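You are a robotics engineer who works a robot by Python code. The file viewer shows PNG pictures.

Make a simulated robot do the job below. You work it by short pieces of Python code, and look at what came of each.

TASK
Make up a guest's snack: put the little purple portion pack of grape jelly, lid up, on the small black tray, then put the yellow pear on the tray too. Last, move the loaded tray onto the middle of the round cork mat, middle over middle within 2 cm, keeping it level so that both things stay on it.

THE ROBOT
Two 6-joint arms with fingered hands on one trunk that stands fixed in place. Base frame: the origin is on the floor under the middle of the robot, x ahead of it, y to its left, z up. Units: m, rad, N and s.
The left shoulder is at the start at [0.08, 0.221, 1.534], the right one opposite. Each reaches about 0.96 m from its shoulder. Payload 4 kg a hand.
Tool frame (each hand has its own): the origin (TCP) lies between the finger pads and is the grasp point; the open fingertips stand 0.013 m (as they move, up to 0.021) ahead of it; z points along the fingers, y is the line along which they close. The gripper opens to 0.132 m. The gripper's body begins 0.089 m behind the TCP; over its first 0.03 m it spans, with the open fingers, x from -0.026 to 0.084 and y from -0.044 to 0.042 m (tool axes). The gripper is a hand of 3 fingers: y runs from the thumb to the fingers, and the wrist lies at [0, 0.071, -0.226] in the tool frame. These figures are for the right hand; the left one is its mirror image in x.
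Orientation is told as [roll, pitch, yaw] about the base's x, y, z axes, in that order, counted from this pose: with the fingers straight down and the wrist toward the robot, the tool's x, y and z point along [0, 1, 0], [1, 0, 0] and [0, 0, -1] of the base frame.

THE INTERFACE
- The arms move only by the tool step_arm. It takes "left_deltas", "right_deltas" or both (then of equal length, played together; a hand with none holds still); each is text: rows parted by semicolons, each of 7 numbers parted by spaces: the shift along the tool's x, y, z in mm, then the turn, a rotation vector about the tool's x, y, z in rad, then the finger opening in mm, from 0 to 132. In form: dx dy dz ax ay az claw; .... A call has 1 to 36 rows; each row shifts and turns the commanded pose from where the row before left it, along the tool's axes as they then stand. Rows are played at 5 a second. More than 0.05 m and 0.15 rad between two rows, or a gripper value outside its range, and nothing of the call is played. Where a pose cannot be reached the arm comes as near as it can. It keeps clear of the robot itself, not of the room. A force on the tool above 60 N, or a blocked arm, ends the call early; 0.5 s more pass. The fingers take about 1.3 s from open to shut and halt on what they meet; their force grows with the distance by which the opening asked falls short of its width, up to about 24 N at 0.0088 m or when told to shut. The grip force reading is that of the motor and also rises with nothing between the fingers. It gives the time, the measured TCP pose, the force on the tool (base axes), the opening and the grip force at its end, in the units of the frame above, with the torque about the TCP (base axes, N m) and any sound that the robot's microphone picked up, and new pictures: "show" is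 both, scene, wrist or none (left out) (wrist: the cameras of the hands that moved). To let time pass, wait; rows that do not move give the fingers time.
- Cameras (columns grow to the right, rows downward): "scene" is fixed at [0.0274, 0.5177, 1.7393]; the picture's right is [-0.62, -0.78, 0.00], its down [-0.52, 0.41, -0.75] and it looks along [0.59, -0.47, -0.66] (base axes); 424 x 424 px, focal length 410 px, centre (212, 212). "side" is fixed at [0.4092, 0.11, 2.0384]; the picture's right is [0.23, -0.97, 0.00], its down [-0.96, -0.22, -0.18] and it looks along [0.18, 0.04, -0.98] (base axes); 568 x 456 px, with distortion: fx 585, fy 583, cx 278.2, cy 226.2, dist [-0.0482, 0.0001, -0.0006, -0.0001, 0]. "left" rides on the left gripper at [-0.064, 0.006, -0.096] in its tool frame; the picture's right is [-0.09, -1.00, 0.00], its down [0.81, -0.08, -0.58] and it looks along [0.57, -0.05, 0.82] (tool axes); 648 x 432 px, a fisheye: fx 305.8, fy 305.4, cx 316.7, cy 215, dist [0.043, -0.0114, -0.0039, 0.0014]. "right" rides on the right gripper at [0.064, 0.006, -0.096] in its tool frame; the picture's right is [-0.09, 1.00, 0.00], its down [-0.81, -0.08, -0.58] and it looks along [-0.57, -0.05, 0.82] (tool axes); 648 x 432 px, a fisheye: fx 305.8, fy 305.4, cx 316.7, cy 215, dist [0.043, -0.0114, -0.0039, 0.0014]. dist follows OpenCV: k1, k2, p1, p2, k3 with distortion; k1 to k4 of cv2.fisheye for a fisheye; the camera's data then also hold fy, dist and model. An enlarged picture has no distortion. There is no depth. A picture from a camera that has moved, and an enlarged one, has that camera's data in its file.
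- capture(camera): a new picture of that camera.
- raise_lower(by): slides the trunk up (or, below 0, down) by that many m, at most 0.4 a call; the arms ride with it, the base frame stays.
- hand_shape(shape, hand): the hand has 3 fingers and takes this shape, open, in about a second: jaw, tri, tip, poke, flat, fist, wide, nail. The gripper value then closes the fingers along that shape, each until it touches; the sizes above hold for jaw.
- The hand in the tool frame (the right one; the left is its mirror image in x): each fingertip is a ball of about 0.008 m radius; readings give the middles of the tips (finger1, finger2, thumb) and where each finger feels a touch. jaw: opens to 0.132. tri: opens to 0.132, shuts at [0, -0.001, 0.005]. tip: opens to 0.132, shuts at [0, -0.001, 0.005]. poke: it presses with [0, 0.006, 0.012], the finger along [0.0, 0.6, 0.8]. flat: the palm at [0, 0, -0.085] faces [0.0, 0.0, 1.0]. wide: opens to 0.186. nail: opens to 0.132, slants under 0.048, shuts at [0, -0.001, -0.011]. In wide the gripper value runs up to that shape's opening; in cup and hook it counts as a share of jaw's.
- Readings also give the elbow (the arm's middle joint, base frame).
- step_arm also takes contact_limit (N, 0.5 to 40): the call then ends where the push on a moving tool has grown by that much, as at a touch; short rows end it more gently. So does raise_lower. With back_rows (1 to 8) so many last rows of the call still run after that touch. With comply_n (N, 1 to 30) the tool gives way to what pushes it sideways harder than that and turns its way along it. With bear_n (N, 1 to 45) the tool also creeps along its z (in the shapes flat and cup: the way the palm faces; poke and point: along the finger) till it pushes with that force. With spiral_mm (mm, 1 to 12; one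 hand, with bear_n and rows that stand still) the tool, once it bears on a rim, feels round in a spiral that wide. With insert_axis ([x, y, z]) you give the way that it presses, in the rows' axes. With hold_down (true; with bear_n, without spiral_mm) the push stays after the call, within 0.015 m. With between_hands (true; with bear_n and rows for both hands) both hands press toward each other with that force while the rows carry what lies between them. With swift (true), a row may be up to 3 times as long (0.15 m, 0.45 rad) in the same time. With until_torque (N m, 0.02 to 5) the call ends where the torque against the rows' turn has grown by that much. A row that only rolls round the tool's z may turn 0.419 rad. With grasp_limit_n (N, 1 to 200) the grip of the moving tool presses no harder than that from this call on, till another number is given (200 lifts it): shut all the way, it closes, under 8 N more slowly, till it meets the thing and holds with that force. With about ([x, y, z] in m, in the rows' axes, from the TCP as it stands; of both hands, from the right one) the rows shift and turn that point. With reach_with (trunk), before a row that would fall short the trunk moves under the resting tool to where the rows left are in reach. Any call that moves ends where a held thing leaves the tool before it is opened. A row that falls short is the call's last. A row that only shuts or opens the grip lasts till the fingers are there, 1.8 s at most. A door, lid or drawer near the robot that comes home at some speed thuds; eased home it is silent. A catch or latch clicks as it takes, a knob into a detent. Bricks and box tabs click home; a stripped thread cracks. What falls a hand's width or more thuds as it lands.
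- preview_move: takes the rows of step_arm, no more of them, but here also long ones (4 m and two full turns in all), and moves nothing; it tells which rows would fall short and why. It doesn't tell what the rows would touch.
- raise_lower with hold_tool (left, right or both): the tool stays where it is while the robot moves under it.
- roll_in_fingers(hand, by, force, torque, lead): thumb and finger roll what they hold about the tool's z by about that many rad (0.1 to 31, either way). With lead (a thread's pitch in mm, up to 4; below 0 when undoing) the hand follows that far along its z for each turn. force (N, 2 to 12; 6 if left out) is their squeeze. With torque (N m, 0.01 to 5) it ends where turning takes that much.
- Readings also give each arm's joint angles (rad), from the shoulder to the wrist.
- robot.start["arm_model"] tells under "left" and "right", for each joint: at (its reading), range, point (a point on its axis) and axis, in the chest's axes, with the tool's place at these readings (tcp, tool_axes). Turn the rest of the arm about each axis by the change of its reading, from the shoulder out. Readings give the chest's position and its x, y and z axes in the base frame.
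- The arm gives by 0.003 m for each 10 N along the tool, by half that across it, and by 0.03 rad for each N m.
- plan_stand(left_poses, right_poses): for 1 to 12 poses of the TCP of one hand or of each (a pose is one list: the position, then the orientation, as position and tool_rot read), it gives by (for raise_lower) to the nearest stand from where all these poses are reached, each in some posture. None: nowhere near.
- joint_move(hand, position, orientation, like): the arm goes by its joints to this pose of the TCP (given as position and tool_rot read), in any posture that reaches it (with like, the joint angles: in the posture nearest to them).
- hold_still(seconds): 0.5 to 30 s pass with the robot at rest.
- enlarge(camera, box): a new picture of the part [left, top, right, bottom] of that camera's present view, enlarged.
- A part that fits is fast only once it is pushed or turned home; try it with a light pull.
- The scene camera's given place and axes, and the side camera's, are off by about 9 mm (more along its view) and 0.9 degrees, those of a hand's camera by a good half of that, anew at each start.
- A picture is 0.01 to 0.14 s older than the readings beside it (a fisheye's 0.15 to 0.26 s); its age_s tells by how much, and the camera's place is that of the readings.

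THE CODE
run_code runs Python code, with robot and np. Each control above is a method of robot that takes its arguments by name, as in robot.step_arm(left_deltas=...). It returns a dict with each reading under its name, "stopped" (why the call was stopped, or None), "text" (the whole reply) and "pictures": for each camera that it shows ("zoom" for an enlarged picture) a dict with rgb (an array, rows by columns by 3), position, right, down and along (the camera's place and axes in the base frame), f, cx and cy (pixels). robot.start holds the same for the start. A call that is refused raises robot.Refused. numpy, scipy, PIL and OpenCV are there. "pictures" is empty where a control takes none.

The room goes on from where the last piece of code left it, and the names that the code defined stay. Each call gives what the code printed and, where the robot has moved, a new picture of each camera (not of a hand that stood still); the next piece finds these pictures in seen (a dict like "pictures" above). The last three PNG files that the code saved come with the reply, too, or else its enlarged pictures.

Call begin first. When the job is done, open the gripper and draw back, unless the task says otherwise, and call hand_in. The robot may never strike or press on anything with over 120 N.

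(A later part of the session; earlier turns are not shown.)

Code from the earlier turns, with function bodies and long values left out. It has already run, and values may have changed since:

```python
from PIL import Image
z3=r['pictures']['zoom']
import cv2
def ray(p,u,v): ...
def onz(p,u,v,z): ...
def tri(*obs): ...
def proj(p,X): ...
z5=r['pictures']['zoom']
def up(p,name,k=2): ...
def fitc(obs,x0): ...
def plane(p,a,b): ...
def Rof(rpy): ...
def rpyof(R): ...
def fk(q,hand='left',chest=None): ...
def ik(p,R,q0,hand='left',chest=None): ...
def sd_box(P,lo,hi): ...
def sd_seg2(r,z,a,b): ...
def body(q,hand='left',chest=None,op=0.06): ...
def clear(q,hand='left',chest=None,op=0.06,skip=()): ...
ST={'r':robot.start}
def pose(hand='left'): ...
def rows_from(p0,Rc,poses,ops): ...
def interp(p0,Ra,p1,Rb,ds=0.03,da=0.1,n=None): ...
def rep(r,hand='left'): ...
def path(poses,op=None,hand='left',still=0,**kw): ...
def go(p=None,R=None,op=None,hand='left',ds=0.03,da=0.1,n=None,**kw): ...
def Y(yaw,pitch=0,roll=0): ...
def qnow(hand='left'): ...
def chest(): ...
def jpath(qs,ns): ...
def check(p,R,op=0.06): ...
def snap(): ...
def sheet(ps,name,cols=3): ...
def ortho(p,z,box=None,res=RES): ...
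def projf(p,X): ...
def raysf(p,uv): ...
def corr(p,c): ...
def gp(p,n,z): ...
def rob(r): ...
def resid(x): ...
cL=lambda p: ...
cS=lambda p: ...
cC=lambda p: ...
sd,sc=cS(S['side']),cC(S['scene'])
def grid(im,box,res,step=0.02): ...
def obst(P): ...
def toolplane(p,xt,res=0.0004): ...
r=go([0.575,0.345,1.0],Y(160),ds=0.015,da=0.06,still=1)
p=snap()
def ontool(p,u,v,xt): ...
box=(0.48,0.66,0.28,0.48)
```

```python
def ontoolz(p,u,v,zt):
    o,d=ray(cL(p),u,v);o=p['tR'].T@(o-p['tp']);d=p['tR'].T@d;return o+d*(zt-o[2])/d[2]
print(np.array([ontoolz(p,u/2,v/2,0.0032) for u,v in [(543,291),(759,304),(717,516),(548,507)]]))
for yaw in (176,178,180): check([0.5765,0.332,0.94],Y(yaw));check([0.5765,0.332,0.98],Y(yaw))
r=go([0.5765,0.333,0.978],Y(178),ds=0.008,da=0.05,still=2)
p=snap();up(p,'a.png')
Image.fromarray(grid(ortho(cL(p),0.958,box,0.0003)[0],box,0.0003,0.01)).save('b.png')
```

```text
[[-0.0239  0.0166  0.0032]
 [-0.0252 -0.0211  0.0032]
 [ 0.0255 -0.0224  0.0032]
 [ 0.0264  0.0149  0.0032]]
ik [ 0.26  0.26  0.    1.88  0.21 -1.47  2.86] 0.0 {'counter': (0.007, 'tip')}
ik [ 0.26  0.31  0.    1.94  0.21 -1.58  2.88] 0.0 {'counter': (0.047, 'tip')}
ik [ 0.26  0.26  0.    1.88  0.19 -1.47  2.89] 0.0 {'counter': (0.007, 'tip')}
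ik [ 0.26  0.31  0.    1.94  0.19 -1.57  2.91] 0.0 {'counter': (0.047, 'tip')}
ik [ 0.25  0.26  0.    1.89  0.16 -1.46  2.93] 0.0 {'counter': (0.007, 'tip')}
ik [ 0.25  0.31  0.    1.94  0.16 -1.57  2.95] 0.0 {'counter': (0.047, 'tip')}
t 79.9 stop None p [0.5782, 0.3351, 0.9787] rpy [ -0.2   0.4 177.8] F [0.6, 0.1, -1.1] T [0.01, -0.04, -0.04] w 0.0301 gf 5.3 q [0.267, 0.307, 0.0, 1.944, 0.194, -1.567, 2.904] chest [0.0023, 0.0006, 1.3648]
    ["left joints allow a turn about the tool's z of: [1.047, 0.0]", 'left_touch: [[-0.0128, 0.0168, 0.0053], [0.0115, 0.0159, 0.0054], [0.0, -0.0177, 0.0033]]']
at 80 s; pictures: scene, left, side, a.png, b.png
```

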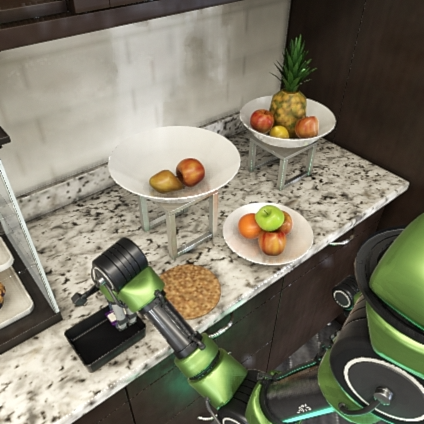

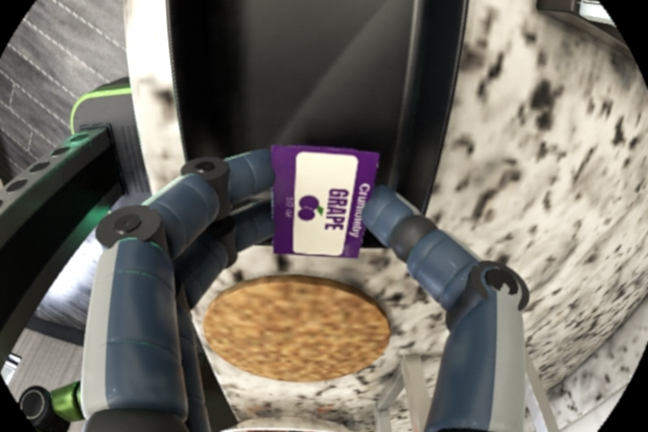

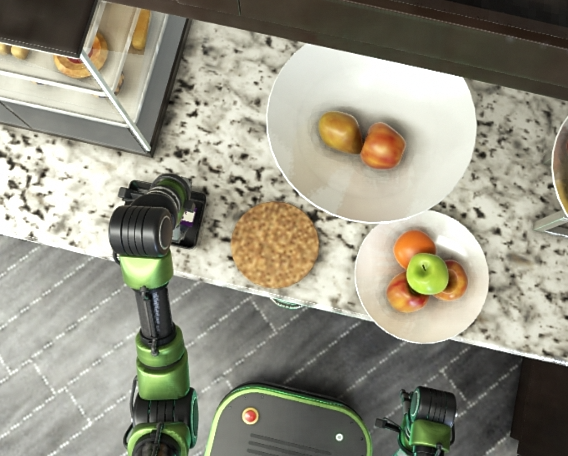

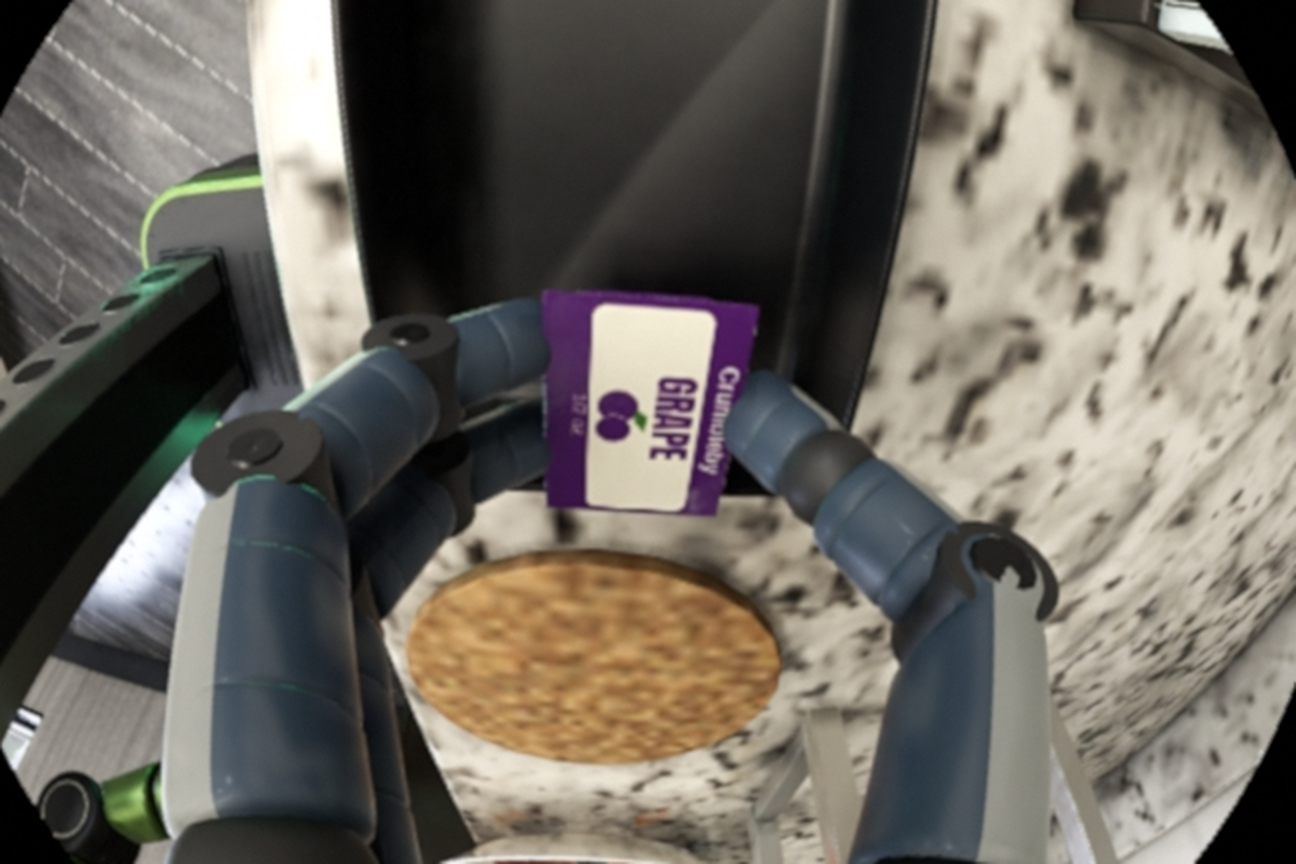

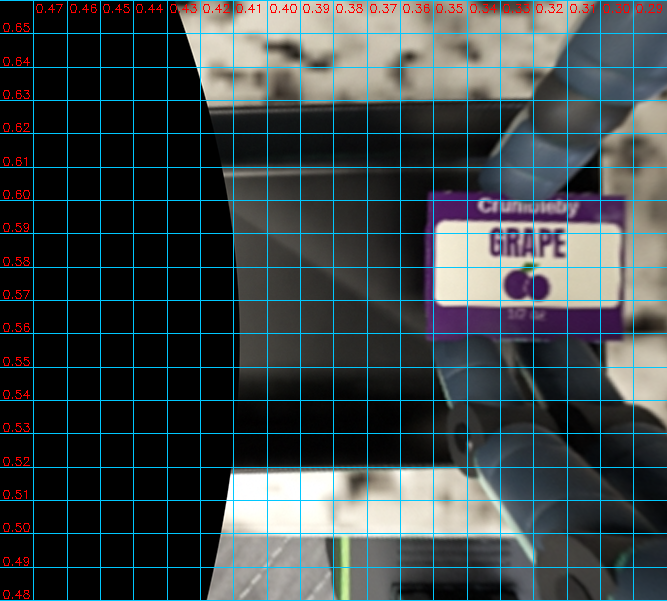

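```python
r=go([0.5775,0.3335,0.950],Y(179),ds=0.004,contact_limit=3,still=1)
if not r['stopped']:
    r=go([0.5775,0.3335,0.934],Y(179),ds=0.001,contact_limit=2.5)
r=robot.hold_still(seconds=0.8);ST['r']=r;rep(r);print(r['left_mean force'])
```

```text
t 82.6 stop None p [0.5773, 0.3328, 0.9494] rpy [  0.3  -0.1 178.9] F [0.1, -0.1, -0.6] T [0.02, 0.02, 0.04] w 0.0301 gf 4.6 q [0.262, 0.271, 0.0, 1.906, 0.183, -1.497, 2.913] chest [0.0022, 0.0007, 1.3648]
    ["left joints allow a turn about the tool's z of: [1.222, 0.0]", 'left_touch: [[-0.012, 0.0174, 0.0045], [0.011, 0.0161, 0.0057], [-0.0004, -0.0182, 0.0042]]']
t 85.8 stop stopped in row 14 (left hand): the force on the tool changed by as much as was asked; the commanded pose now lies on the row's line, as far along as the tool got p [0.5766, 0.3328, 0.9389] rpy [ -0.1   0.2 178.9] F [0.0, -0.8, 1.2] T [0.01, 0.0, -0.02] w 0.03 gf 4.6 q [0.262, 0.255, 0.0, 1.892, 0.182, -1.466, 2.904] chest [0.0023, 0.0006, 1.3648]
    ["left joints allow a turn about the tool's z of: [1.222, 0.0]", "stopped in row 14 (left hand): the force on the tool changed by as much as was asked; the commanded pose now lies on the row's line, as far along as the tool got", 'left_touch: [[-0.0122, 0.0171, 0.0056], [0.0105, 0.0158, 0.0053], [0.0, -0.0182, 0.0039]]']
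t 86.6 stop None p [0.5764, 0.3328, 0.9392] rpy [ -0.1   0.2 178.9] F [0.1, 0.4, 2.2] T [0.01, 0.0, 0.01] w 0.0289 gf 4.7 q [0.262, 0.255, 0.0, 1.894, 0.18, -1.466, 2.904] chest [0.0021, 0.0005, 1.3648]
    ['left_touch: [[-0.0124, 0.0174, 0.0053], [0.0109, 0.0155, 0.005], [0.0006, -0.0174, 0.0039]]']
[-0.11, 0.14, 1.13]
at 87 s; pictures: scene, left, side
```

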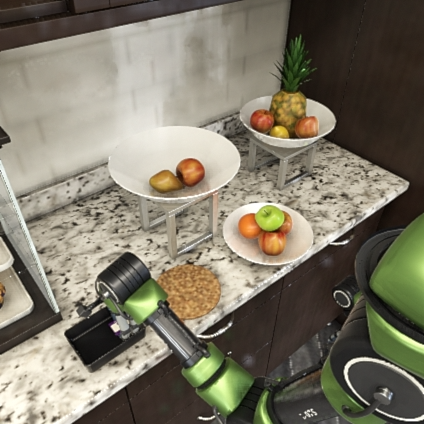

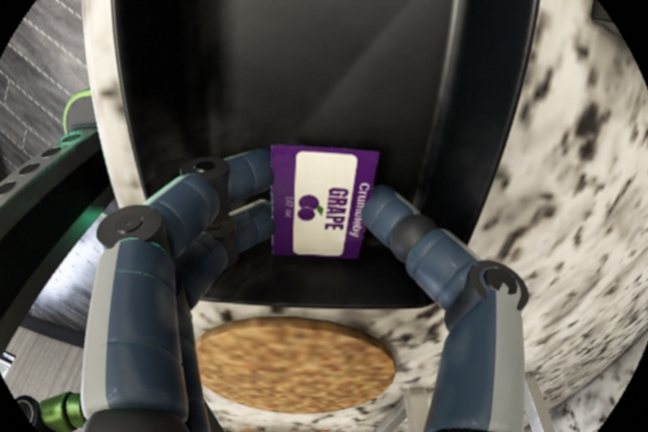

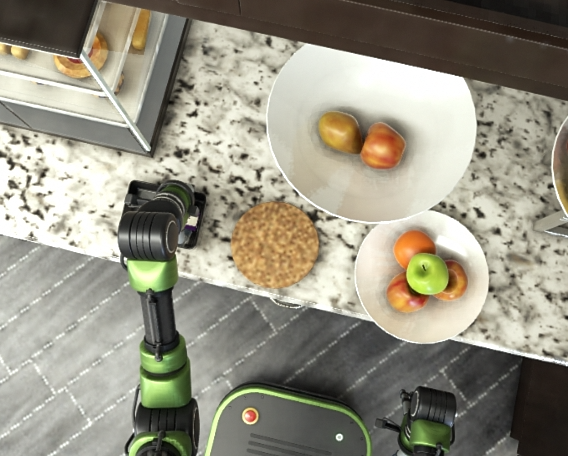

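```python
r=go([0.5772,0.3328,0.9396],Y(179),op=42,still=5)
print(r['left_fingertips'])
r=go([0.5775,0.333,0.955],Y(179),ds=0.003,still=1)
p1=snap()
r=go([0.5775,0.345,1.02],Y(175),ds=0.012,still=1)
p=snap();sheet([p1,p],'a.png',2)
```

```text
t 88.4 stop None p [0.5779, 0.3323, 0.9404] rpy [ -0.1   0.3 179.3] F [0.2, 0.6, 3.7] T [-0.01, -0.05, -0.01] w 0.0415 gf 0.0 q [0.258, 0.257, 0.0, 1.895, 0.173, -1.466, 2.915] chest [0.0023, 0.0005, 1.3647]
    ["left joints allow a turn about the tool's z of: [1.222, 0.0]", 'left_touch: [[-0.0112, 0.0538, -0.0195], [0.0115, 0.0527, -0.0185], [0.0001, -0.0508, -0.0189]]']
[[-0.0127, 0.0278, 0.0057], [0.0113, 0.0269, 0.0056], [0.0005, -0.029, 0.003]]
t 90.3 stop None p [0.5774, 0.3345, 0.9531] rpy [  0.   -0.4 178.9] F [0.5, 0.7, 0.6] T [-0.01, 0.04, -0.01] w 0.041 gf 0.0 q [0.262, 0.279, 0.0, 1.906, 0.18, -1.513, 2.911] chest [0.0026, 0.0007, 1.3646]
    ["left joints allow a turn about the tool's z of: [1.222, 0.0]"]
t 92.5 stop None p [0.5782, 0.3445, 1.0223] rpy [ -0.4  -0.2 175.2] F [0.0, -0.6, -0.6] T [0.01, 0.02, 0.0] w 0.0417 gf 0.1 q [0.293, 0.389, 0.0, 1.974, 0.236, -1.698, 2.873] chest [0.0027, 0.0008, 1.3646]
    ["left joints allow a turn about the tool's z of: [0.873, -0.175]"]
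at 93 s; pictures: scene, left, side, a.png
```

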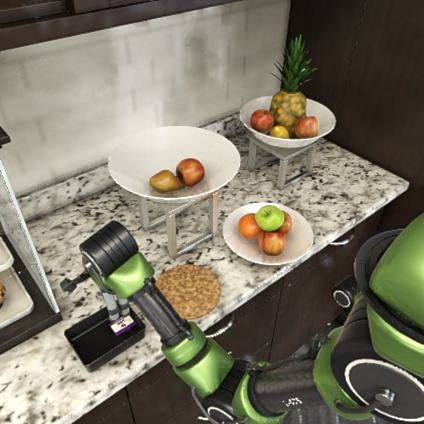

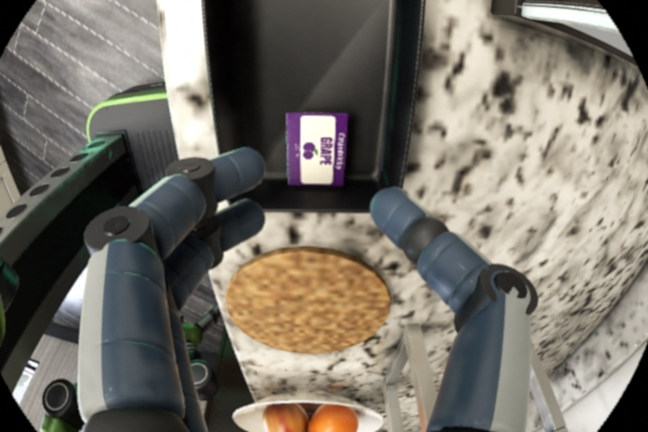

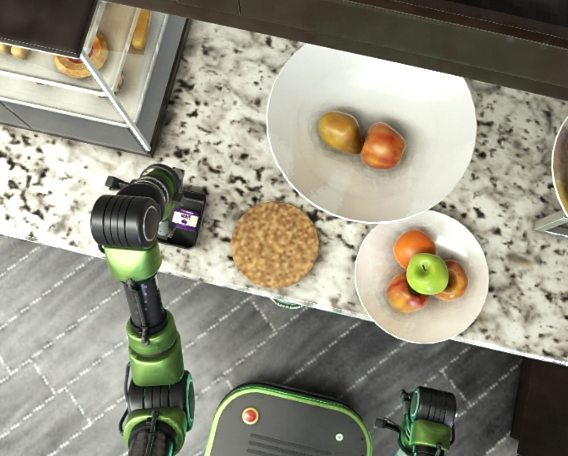

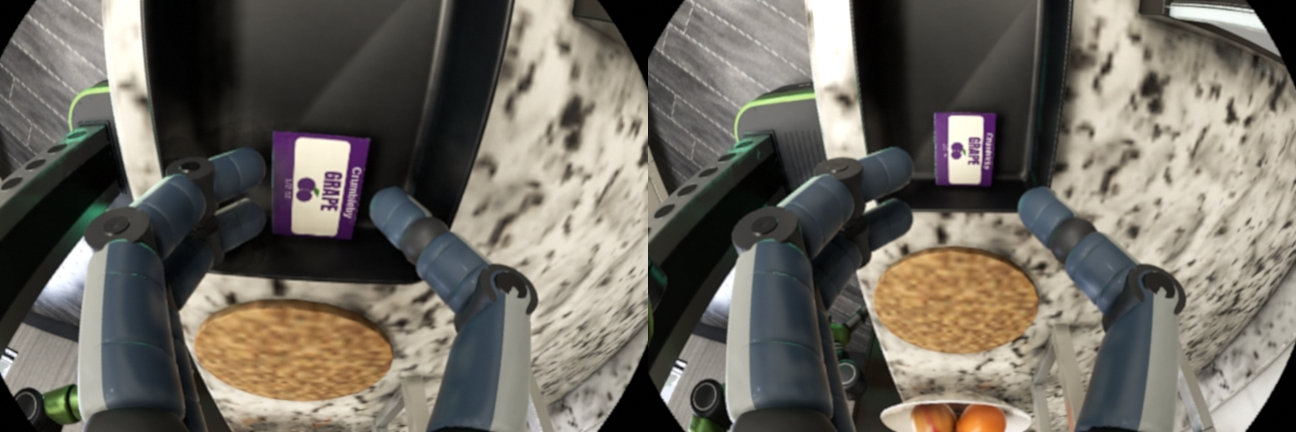

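```python
print('jelly',np.array([onz(cL(p),u,v,0.9358) for u,v in [(286,113),(349,113),(343,186),(287,185)]]))
def check2(p,R,cz,op=0.08):
    ch=np.array([0.0025,0.0005,cz]);q,e=ik(np.array(p,float),R,qnow(),chest=ch)
    print(np.round(p,3),'ik',np.round(q,2),round(e,4),{k:v for k,v in clear(q,chest=ch,op=op).items() if v[0]<0.08})
for cz in (1.45,1.50):
    print(cz)
    for P,yaw in [([0.578,0.30,1.15],155),([0.60,0.25,1.22],150),([0.66,0.15,1.225],150),([0.72,0.10,1.205],150),([0.7435,0.084,1.18],150),([0.7435,0.084,1.135],150),([0.575,0.39,0.96],100),([0.575,0.39,1.02],100),([0.575,0.39,0.96],120)]:
        check2(P,Y(yaw),cz)
print([np.round(onz(cS(z5),u,v,1.13),4) for u,v in [(115,195),(165,129),(262,152),(291,250),(287,305),(220,296),(140,262),(124,155)]])
```

```text
jelly [[0.5585 0.3581 0.9358]
 [0.5965 0.3587 0.9358]
 [0.5956 0.3074 0.9358]
 [0.5574 0.3076 0.9358]]
1.45
[0.578 0.3   1.15 ] ik [ 0.25  0.47  0.    1.99  0.44 -1.86  2.72] 0.0 {}
[0.6  0.25 1.22] ik [ 0.14  0.64  0.    1.96  0.44 -1.98  2.79] 0.0 {'bowl': (0.06, 'tip')}
[0.66  0.15  1.225] ik [-0.07  0.75  0.    1.74  0.3  -1.83  2.86] 0.0 {'cab': (0.035, 'wrist'), 'bowl': (0.045, 'tip')}
[0.72  0.1   1.205] ik [-0.15  0.84  0.    1.46  0.24 -1.64  2.86] 0.0 {'cab': (0.037, 'wrist'), 'bowl': (0.038, 'tip')}
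[0.744 0.084 1.18 ] ik [-0.17  0.87  0.    1.32  0.23 -1.53  2.85] 0.0 {'cab': (0.062, 'wrist'), 'bowl': (0.034, 'tip'), 'stand': (0.077, 'tip')}
[0.744 0.084 1.135] ik [-0.17  0.81  0.    1.3   0.23 -1.44  2.83] 0.0 {'bowl': (-0.003, 'tip'), 'stand': (0.032, 'tip')}
[0.575 0.39  0.96 ] ik [ 0.46  0.45  0.    1.39  0.73 -1.96  1.53] 0.0 {'counter': (0.027, 'tip'), 'case': (0.027, 'cam')}
[0.575 0.39  1.02 ] ik [ 0.45  0.48  0.    1.49  0.77 -2.01  1.65] 0.0197 {'counter': (0.076, 'tip'), 'case': (0.022, 'cam')}
[0.575 0.39  0.96 ] ik [ 0.46  0.39  0.    1.49  0.71 -1.77  1.82] 0.0 {'counter': (0.027, 'tip'), 'case': (0.033, 'cam')}
1.5
[0.578 0.3   1.15 ] ik [ 0.25  0.38  0.    1.96  0.42 -1.74  2.66] 0.0 {}
[0.6  0.25 1.22] ik [ 0.14  0.54  0.    1.95  0.43 -1.87  2.74] 0.0 {'bowl': (0.06, 'tip')}
[0.66  0.15  1.225] ik [-0.07  0.65  0.    1.73  0.29 -1.74  2.83] 0.0 {'cab': (0.035, 'wrist'), 'bowl': (0.045, 'tip')}
[0.72  0.1   1.205] ik [-0.15  0.77  0.    1.44  0.24 -1.55  2.84] 0.0 {'cab': (0.037, 'wrist'), 'bowl': (0.038, 'tip')}
[0.744 0.084 1.18 ] ik [-0.17  0.8   0.    1.29  0.23 -1.43  2.83] 0.0 {'cab': (0.062, 'wrist'), 'bowl': (0.034, 'tip'), 'stand': (0.077, 'tip')}
[0.744 0.084 1.135] ik [-0.17  0.75  0.    1.25  0.23 -1.34  2.81] 0.0 {'bowl': (-0.003, 'tip'), 'stand': (0.032, 'tip')}
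[0.575 0.39  0.96 ] ik [ 0.46  0.44  0.    1.26  0.7  -1.86  1.44] 0.0 {'counter': (0.027, 'tip'), 'case': (0.027, 'cam')}
[0.575 0.39  1.02 ] ik [ 0.46  0.46  0.    1.41  0.74 -1.98  1.55] 0.0 {'case': (0.027, 'cam')}
[0.575 0.39  0.96 ] ik [ 0.46  0.37  0.    1.38  0.7  -1.67  1.73] 0.0 {'counter': (0.027, 'tip'), 'case': (0.033, 'cam')}
[array([0.7454, 0.119 , 1.13  ]), array([0.777 , 0.1053, 1.13  ]), array([0.7762, 0.0655, 1.13  ]), array([0.7386, 0.046 , 1.13  ]), array([0.716 , 0.0431, 1.13  ]), array([0.7137, 0.0697, 1.13  ]), array([0.7204, 0.1035, 1.13  ]), array([0.7626, 0.119 , 1.13  ])]
at 93 s; pictures: none, as the robot has not moved
```

```python
r=robot.raise_lower(by=0.135);ST['r']=r;rep(r)
r=go([0.59,0.26,1.215],Y(152),op=100,ds=0.02)
V=[]
r=go([0.66,0.15,1.215],Y(150),ds=0.015,still=1);snap()
r=go([0.725,0.095,1.205],Y(150),ds=0.01,contact_limit=6,still=1);snap()
sheet(V,'a.png',2)
```

```text
t 95.3 stop None p [0.5789, 0.3452, 1.1561] rpy [ -0.4  -0.2 175.2] F [-0.1, -0.2, 0.6] T [0.01, 0.0, -0.02] w 0.0417 gf 0.1 q [0.293, 0.391, 0.0, 1.974, 0.236, -1.698, 2.873] chest [0.0039, -0.0001, 1.4987]
t 97.1 stop None p [0.5894, 0.2603, 1.2169] rpy [  0.1   0.1 151.9] F [-0.1, -0.3, 0.5] T [-0.01, 0.0, 0.02] w 0.0998 gf 0.1 q [0.164, 0.51, 0.0, 1.998, 0.426, -1.888, 2.752] chest [0.0041, -0.0006, 1.4988]
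    ["left joints allow a turn about the tool's z of: [0.349, -0.349]"]
t 99.6 stop None p [0.6597, 0.1499, 1.2157] rpy [  0.4   0.1 150. ] F [0.9, 0.4, -0.2] T [0.03, 0.01, -0.02] w 0.0998 gf 0.1 q [-0.066, 0.639, 0.0, 1.744, 0.297, -1.73, 2.833] chest [0.0034, -0.0014, 1.4976]
    ["left joints allow a turn about the tool's z of: [0.873, -0.175]"]
t 104.2 stop None p [0.7239, 0.0943, 1.2043] rpy [ -0.2  -0.2 150. ] F [-0.4, -0.5, 0.4] T [0.0, 0.0, 0.0] w 0.0998 gf 0.2 q [-0.155, 0.773, 0.0, 1.44, 0.232, -1.546, 2.848] chest [0.0038, -0.0017, 1.4976]
    ["left joints allow a turn about the tool's z of: [1.222, -0.175]"]
at 105 s; pictures: scene, right, left, side, a.png
```

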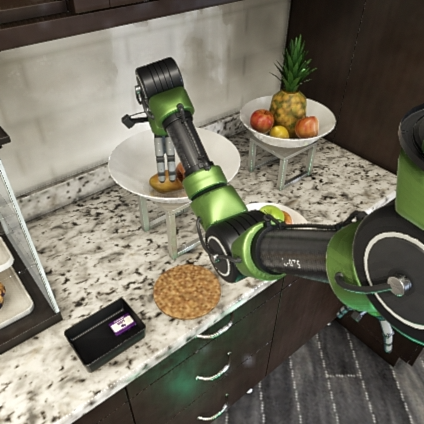

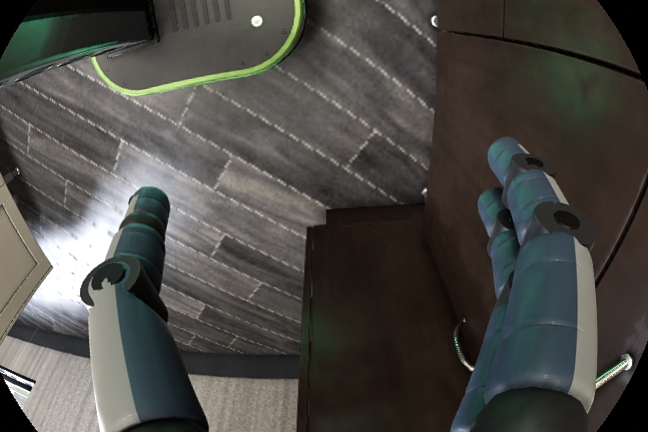

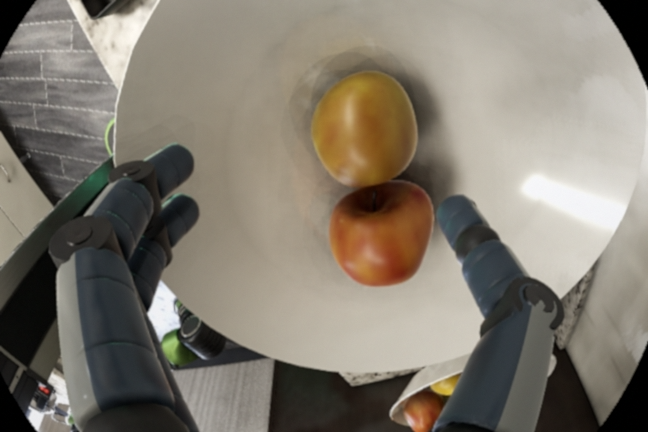

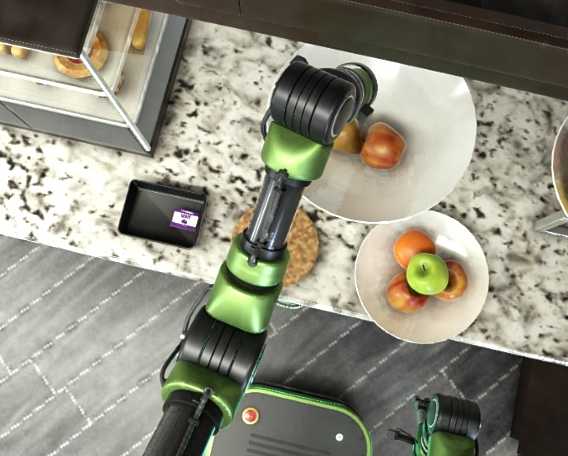

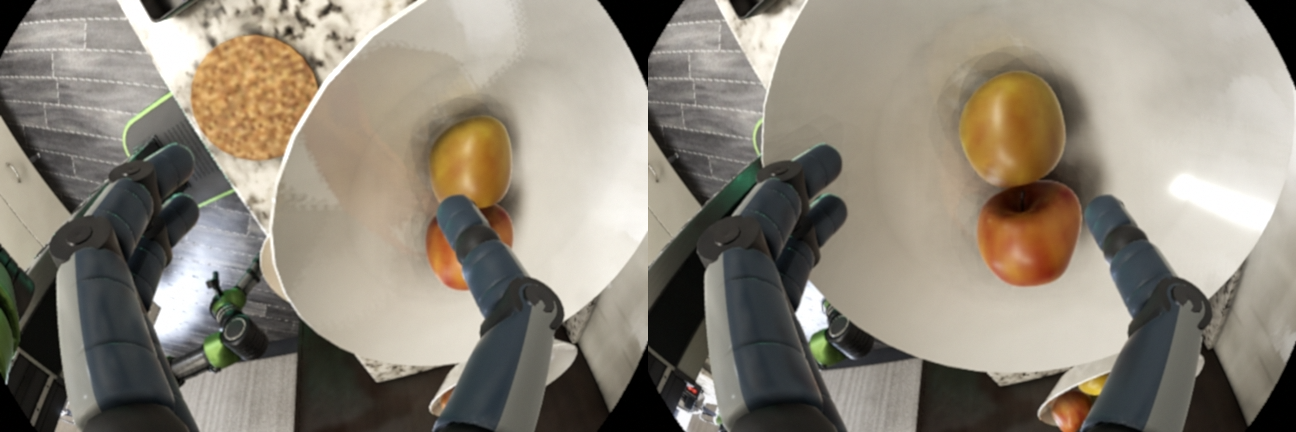

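```python
check([0.765,0.075,1.20],Y(145),0.1)
r=go([0.765,0.075,1.20],Y(145),ds=0.01,contact_limit=6,still=1);snap()
def seg(p,rect):
    im=p['rgb'];hsv=cv2.cvtColor(im,cv2.COLOR_RGB2HSV)
    m=((hsv[...,1]>95)&(hsv[...,0]>=0)).astype(np.uint8)
    mm=np.zeros_like(m);cv2.fillPoly(mm,[np.array(rect,np.int32)],1)
    m=m*mm;n,l,st,_=cv2.connectedComponentsWithStats(m);k=1+np.argmax(st[1:,4])
    h=cv2.convexHull(np.argwhere(l==k)[:,::-1].astype(np.int32));o=np.zeros_like(m);cv2.fillPoly(o,[h],1);return o,h
views=[(cS(z5),[(100,110),(280,110),(294,270),(285,310),(100,310)]),(cC(z3),[(130,145),(200,145),(237,200),(237,225),(130,228)]),
       (cL(V[0]),[(425,108),(516,108),(516,190),(495,207),(425,212)]),(cL(V[1]),[(300,60),(425,60),(425,165),(390,181),(355,187),(300,187)])]
outs=[];MS=[]
for p_,rc in views:
    m,h=seg(p_,rc);MS.append(m);im=p_['rgb'].copy();cv2.polylines(im,[h],True,(0,0,255),1)
    x,y,w,hh=cv2.boundingRect(h);s_=max(w,hh)+20;outs.append(cv2.resize(im[max(0,y-10):y-10+s_,x-10:x-10+s_],(320,320)))
Image.fromarray(np.hstack(outs)).save('a.png');up(V[2],'b.png')
```

```text
ik [-0.16  0.89  0.    1.18  0.28 -1.43  2.75] 0.0 {'cab': (0.042, 'wrist'), 'bowl': (0.055, 'tip')}
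t 107.2 stop None p [0.7648, 0.0751, 1.2018] rpy [  0.1  -0.3 144.9] F [-0.4, -0.6, 0.4] T [0.03, -0.01, 0.01] w 0.0998 gf 0.2 q [-0.166, 0.892, 0.0, 1.196, 0.283, -1.447, 2.756] chest [0.0029, -0.0001, 1.4995]
    ["left joints allow a turn about the tool's z of: [1.396, -0.175]"]
at 108 s; pictures: scene, left, side, a.png, b.png
```

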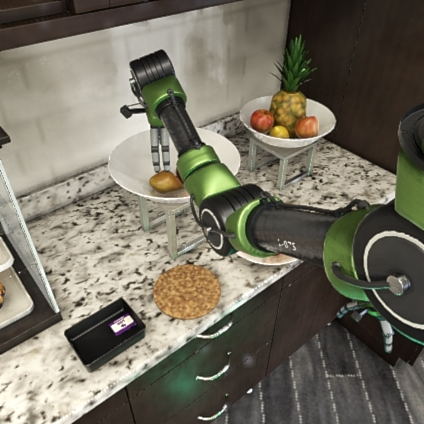

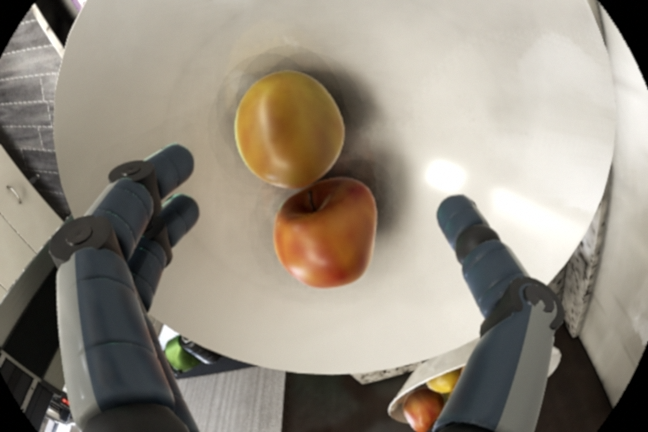

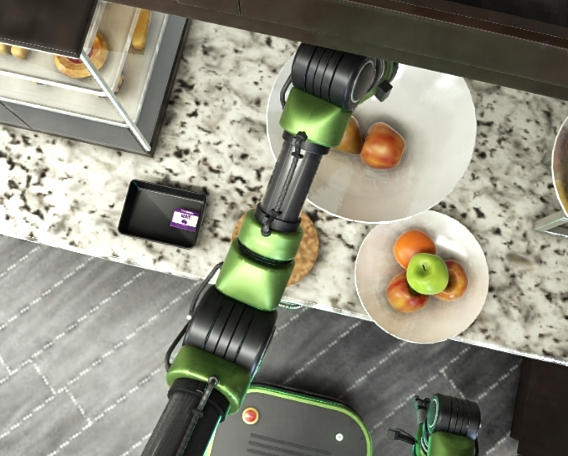

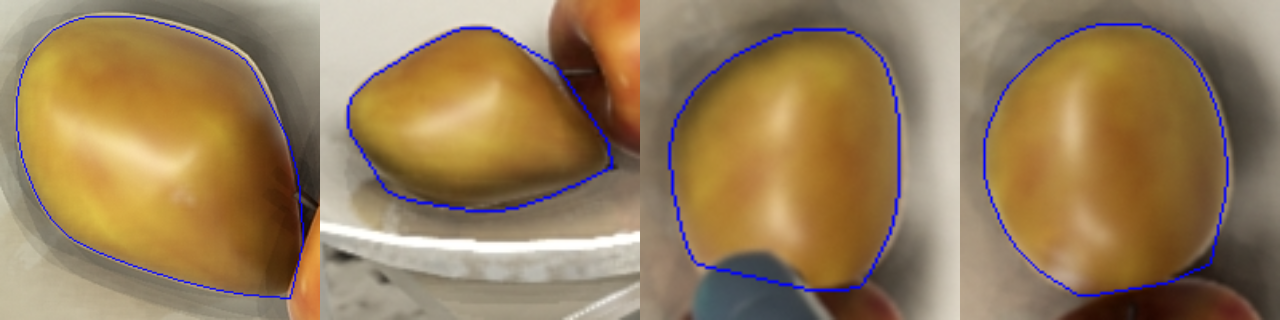

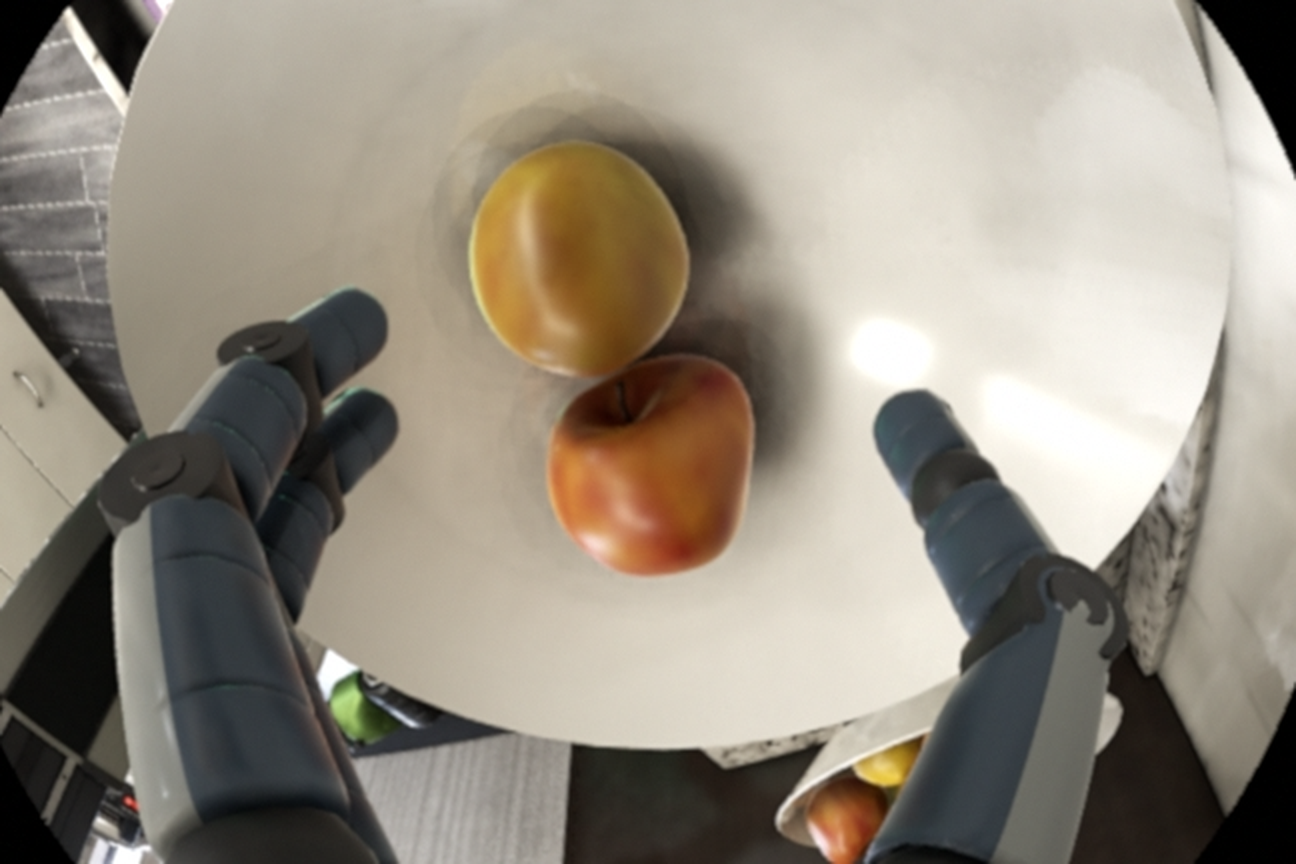

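```python
views.append((cL(V[2]),[(225,60),(350,60),(350,150),(322,177),(297,189),(225,189)]));MS.append(seg(*views[-1])[0])
g=np.stack(np.meshgrid(np.arange(0.69,0.80,0.001),np.arange(0.02,0.14,0.001),np.arange(1.08,1.18,0.001),indexing='ij'),-1).reshape(-1,3)
ok=np.ones(len(g),bool)
for k,((p_,_),m) in enumerate(zip(views,MS)):
    m=cv2.dilate(m,np.ones((3,3) if k else (7,7),np.uint8))
    if k==2: m[190:215,432:496]=1
    uv=np.round(projf(p_,g)).astype(int);ins=(uv[:,0]>=0)&(uv[:,0]<m.shape[1])&(uv[:,1]>=0)&(uv[:,1]<m.shape[0])
    o=np.zeros(len(g),bool);o[ins]=m[uv[ins,1],uv[ins,0]]>0;ok&=o
H=g[ok];print(len(H),H.mean(0),H.min(0),H.max(0))
for yaw in (135,140,145,150,155,160,165):
    R=Y(yaw);L=(H-H.mean(0))@R;print(yaw,L.min(0),L.max(0))
R=Y(150);L=(H-H.mean(0))@R
ims=[]
for z in np.arange(1.100,1.161,0.008):
    im=np.full((240,200,3),255,np.uint8);s_=L[np.abs(H[:,2]-z)<0.0005]
    for a in s_: cv2.circle(im,(int(100-a[1]*2000),int(120+a[0]*2000)),1,(200,160,0),-1)
    cv2.line(im,(100,0),(100,240),(0,0,255),1);cv2.line(im,(0,120),(200,120),(0,0,255),1)
    cv2.putText(im,f'{z:.3f} w{np.ptp(s_[:,1])*1000:.0f} l{np.ptp(s_[:,0])*1000:.0f}' if len(s_) else f'{z:.3f}',(2,14),0,0.5,(0,0,0),1);ims.append(im)
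Image.fromarray(np.vstack([np.hstack(ims[:4]),np.hstack(ims[4:8])])).save('a.png')
print('apple',tri((cL(V[1]),381,232),(cL(V[2]),326,232),(sd,382,146),(sc,190,172)))
```

```text
229421 [0.7503 0.0807 1.1192] [0.717 0.038 1.08 ] [0.783 0.122 1.173]
135 [-0.0396 -0.0385 -0.0538] [0.0474 0.0372 0.0392]
140 [-0.0401 -0.0373 -0.0538] [0.0481 0.0368 0.0392]
145 [-0.0403 -0.0358 -0.0538] [0.0484 0.0363 0.0392]
150 [-0.0406 -0.0341 -0.0538] [0.0484 0.0358 0.0392]
155 [-0.041  -0.0327 -0.0538] [0.048  0.0352 0.0392]
160 [-0.0415 -0.0324 -0.0538] [0.0473 0.0347 0.0392]
165 [-0.0417 -0.032  -0.0538] [0.0463 0.0344 0.0392]
apple (array([0.7356, 0.0129, 1.1314]), [0.0011, 0.0007, 0.0006, 0.0009])
at 108 s; pictures: a.png
```

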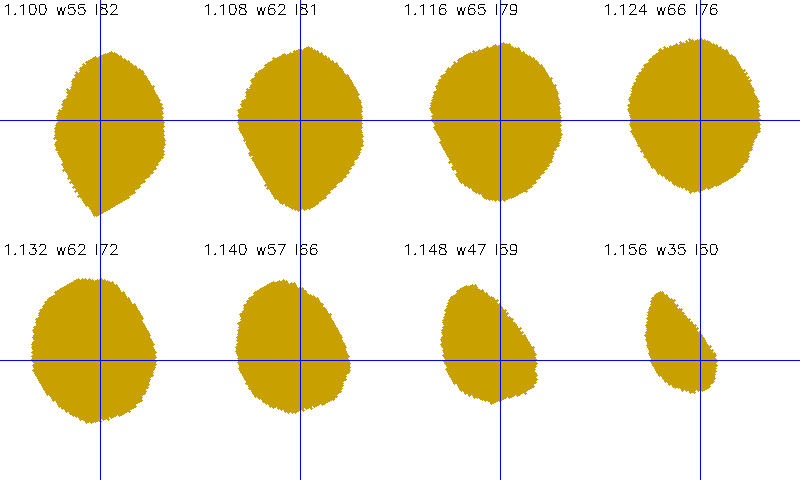

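```python
PC=np.array([0.7485,0.083])
r=go([*PC,1.175],Y(152),op=84,ds=0.008,contact_limit=4,still=1)
p=snap();up(p,'a.png')
r=go([*PC,1.145],Y(152),ds=0.004,contact_limit=3,still=1)
p=snap();up(p,'b.png')
```

```text
t 109.6 stop None p [0.7483, 0.082, 1.1728] rpy [  0.1   0.1 152.2] F [0.5, -0.4, -0.1] T [0.0, -0.05, 0.02] w 0.0848 gf 0.0 q [-0.173, 0.798, 0.0, 1.29, 0.202, -1.412, 2.868] chest [0.0027, -0.0, 1.4995]
    ["left joints allow a turn about the tool's z of: [1.745, 0.0]"]
t 112.0 stop None p [0.7499, 0.085, 1.1448] rpy [ -0.5   0.1 151.8] F [0.8, 1.2, -0.4] T [-0.04, 0.01, 0.02] w 0.0848 gf 0.1 q [-0.169, 0.77, 0.0, 1.257, 0.206, -1.354, 2.841] chest [0.0027, -0.0001, 1.4995]
    ["left joints allow a turn about the tool's z of: [1.571, -0.175]"]
at 112 s; pictures: scene, left, side, a.png, b.png
```

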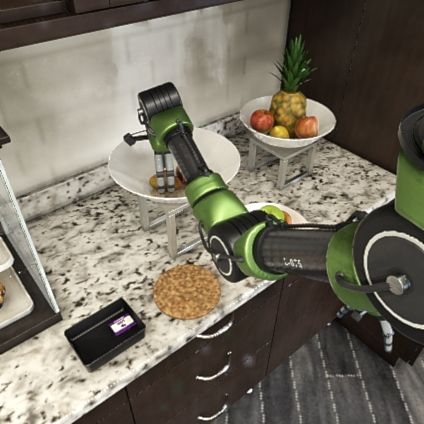

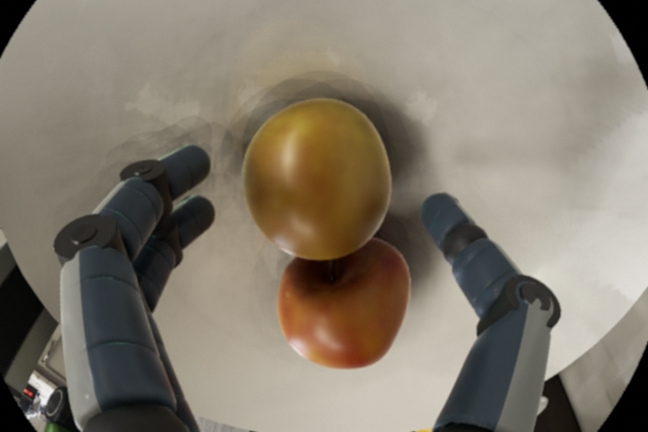

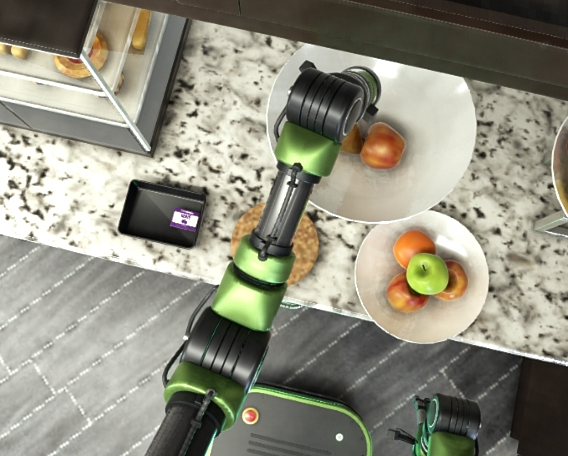

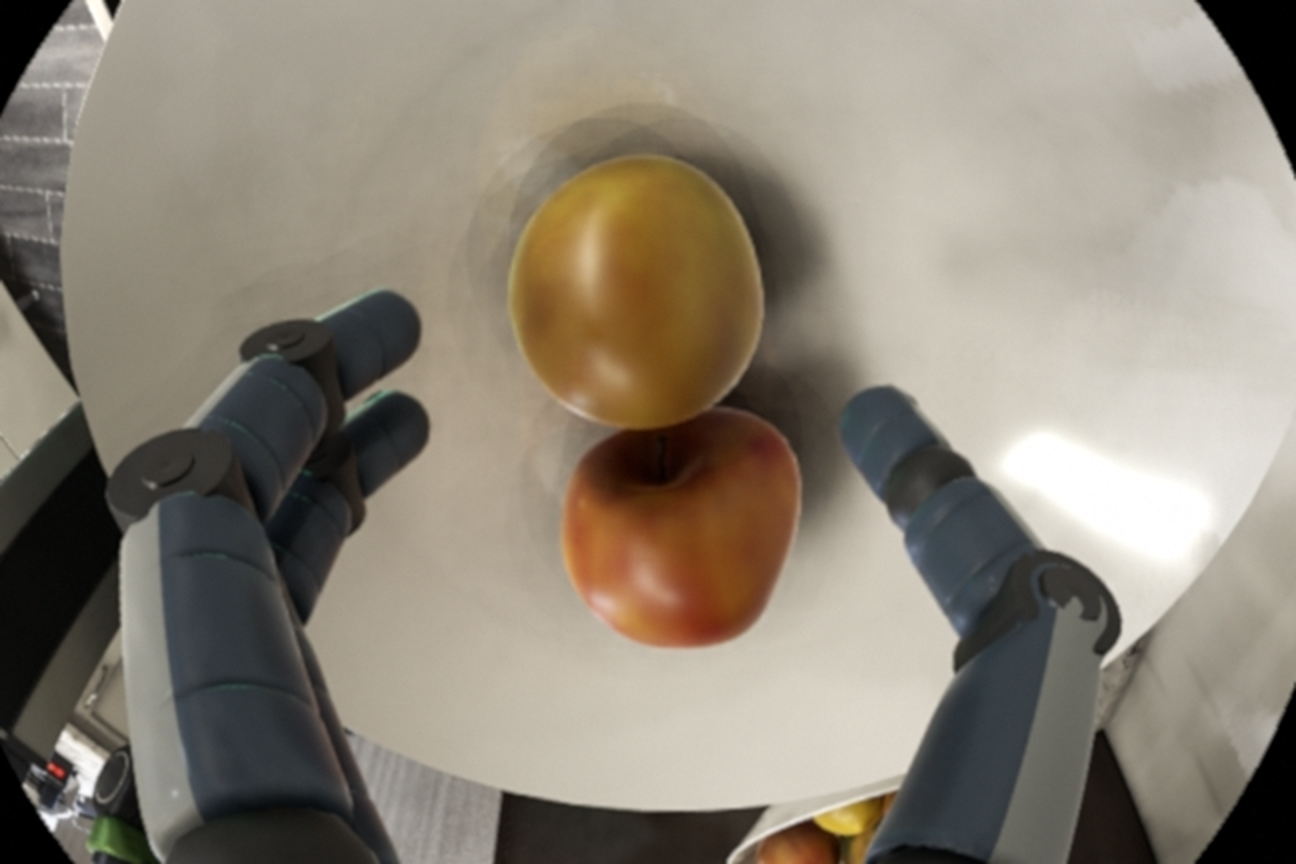

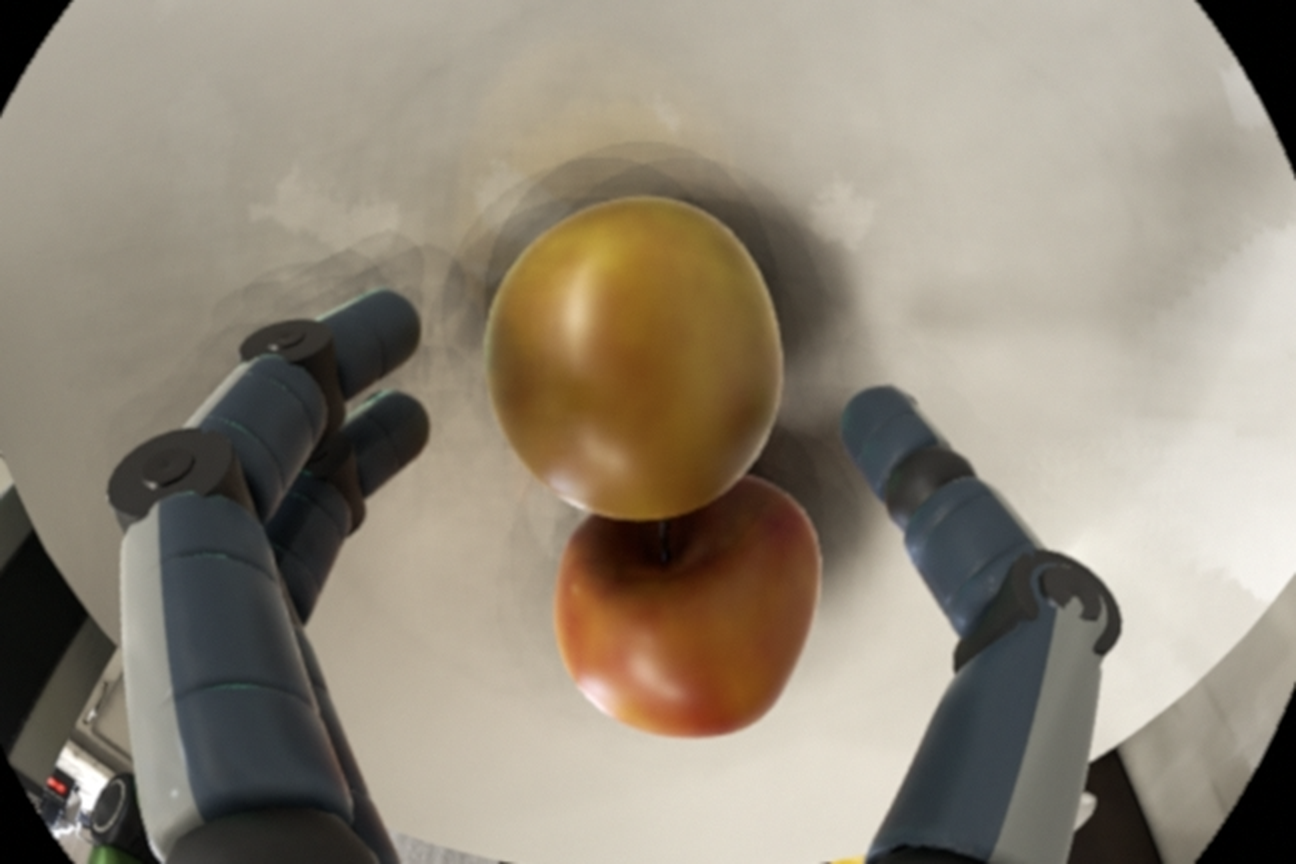

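```python
r=go([*PC,1.143],Y(152),op=76,still=2)
r=go([*PC,1.123],Y(152),ds=0.0012,contact_limit=2.5)
r=robot.hold_still(seconds=0.8);ST['r']=r;rep(r);print(r['left_mean force'])
```

```text
t 113.9 stop None p [0.7482, 0.0828, 1.1445] rpy [  0.3   0.3 152.2] F [0.0, -0.5, -0.3] T [-0.03, 0.02, -0.01] w 0.0771 gf 0.1 q [-0.169, 0.763, 0.0, 1.26, 0.209, -1.347, 2.852] chest [0.0027, -0.0001, 1.4995]
    ["left joints allow a turn about the tool's z of: [1.571, 0.0]"]
t 117.5 stop stopped in row 15 (left hand): the force on the tool changed by as much as was asked; the commanded pose now lies on the row's line, as far along as the tool got p [0.7488, 0.0822, 1.1313] rpy [  0.1  -0.2 152.2] F [-0.3, -0.2, -0.6] T [0.05, 0.01, 0.02] w 0.0767 gf 0.1 q [-0.173, 0.756, 0.0, 1.239, 0.204, -1.328, 2.85] chest [0.0029, -0.0001, 1.4994]
    ["left joints allow a turn about the tool's z of: [1.571, 0.0]", "stopped in row 15 (left hand): the force on the tool changed by as much as was asked; the commanded pose now lies on the row's line, as far along as the tool got", 'left_touch: [[-0.0162, 0.0489, 0.0137], -, -]']
t 118.2 stop None p [0.7486, 0.0823, 1.1315] rpy [  0.1  -0.2 152.2] F [0.7, 0.7, 0.7] T [0.03, 0.02, 0.0] w 0.0767 gf 0.0 q [-0.173, 0.756, 0.0, 1.241, 0.206, -1.328, 2.85] chest [0.0027, -0.0001, 1.4995]
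    ['left_touch: [[-0.0161, 0.0478, 0.0139], -, -]']
[0.07, -0.26, 0.49]
at 118 s; pictures: scene, left, side
```

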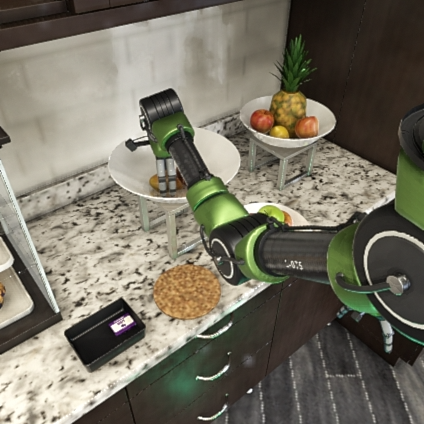

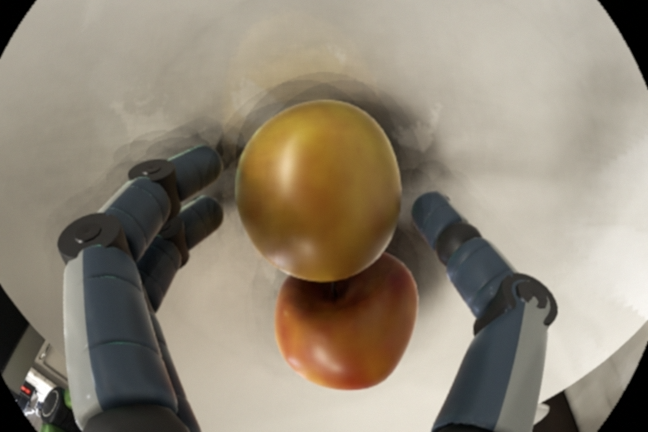

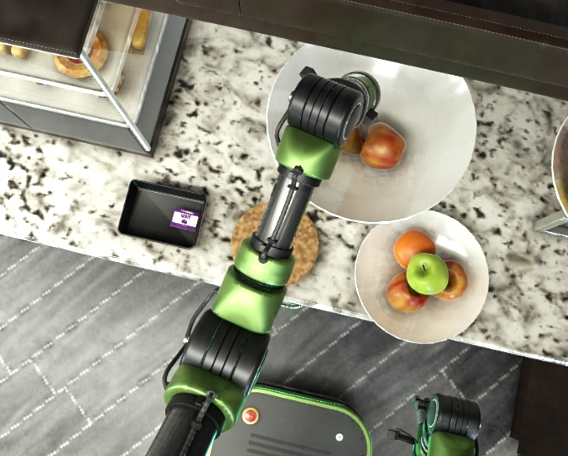

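```python
r=go([0.7486,0.0823,1.1315],Y(152),op=68,still=3)
r=go([0.7486,0.0823,1.1292],Y(152),ds=0.0008,contact_limit=2.5,still=1)
r=go(op=0,still=8,grasp_limit_n=10)
print(r['left_fingertips'],r['left_mean force'])
p=snap();up(p,'a.png')
```

```text
t 119.3 stop None p [0.7478, 0.0822, 1.1295] rpy [ -0.2   0.2 151.8] F [0.3, 0.2, 0.0] T [0.03, 0.03, -0.01] w 0.0673 gf 0.0 q [-0.173, 0.749, 0.0, 1.25, 0.208, -1.325, 2.84] chest [0.0026, -0.0, 1.4995]
    ["left joints allow a turn about the tool's z of: [1.571, -0.175]"]
t 120.1 stop None p [0.7483, 0.0825, 1.1299] rpy [ -0.2   0.1 151.8] F [0.4, -0.1, -0.5] T [-0.02, -0.02, -0.02] w 0.0674 gf 0.1 q [-0.173, 0.75, 0.0, 1.243, 0.209, -1.323, 2.84] chest [0.0027, -0.0, 1.4995]
    ["left joints allow a turn about the tool's z of: [1.571, -0.175]"]
t 122.2 stop None p [0.7484, 0.083, 1.1281] rpy [ -0.2   0.1 151.8] F [-0.8, 0.7, -0.3] T [-0.01, -0.01, 0.01] w 0.0533 gf 10.4 q [-0.173, 0.75, 0.0, 1.243, 0.209, -1.323, 2.84] chest [0.0029, -0.0, 1.4995]
    ["left joints allow a turn about the tool's z of: [1.571, -0.175]", 'left_touch: [[-0.0108, 0.0296, 0.0051], [0.0094, 0.0258, 0.0038], [-0.0019, -0.029, 0.0026]]']
[[-0.0113, 0.0353, 0.005], [0.0115, 0.0309, 0.0051], [0.0005, -0.0352, 0.0028]] [-0.04, -0.29, -0.14]
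at 123 s; pictures: scene, left, side, a.png
```

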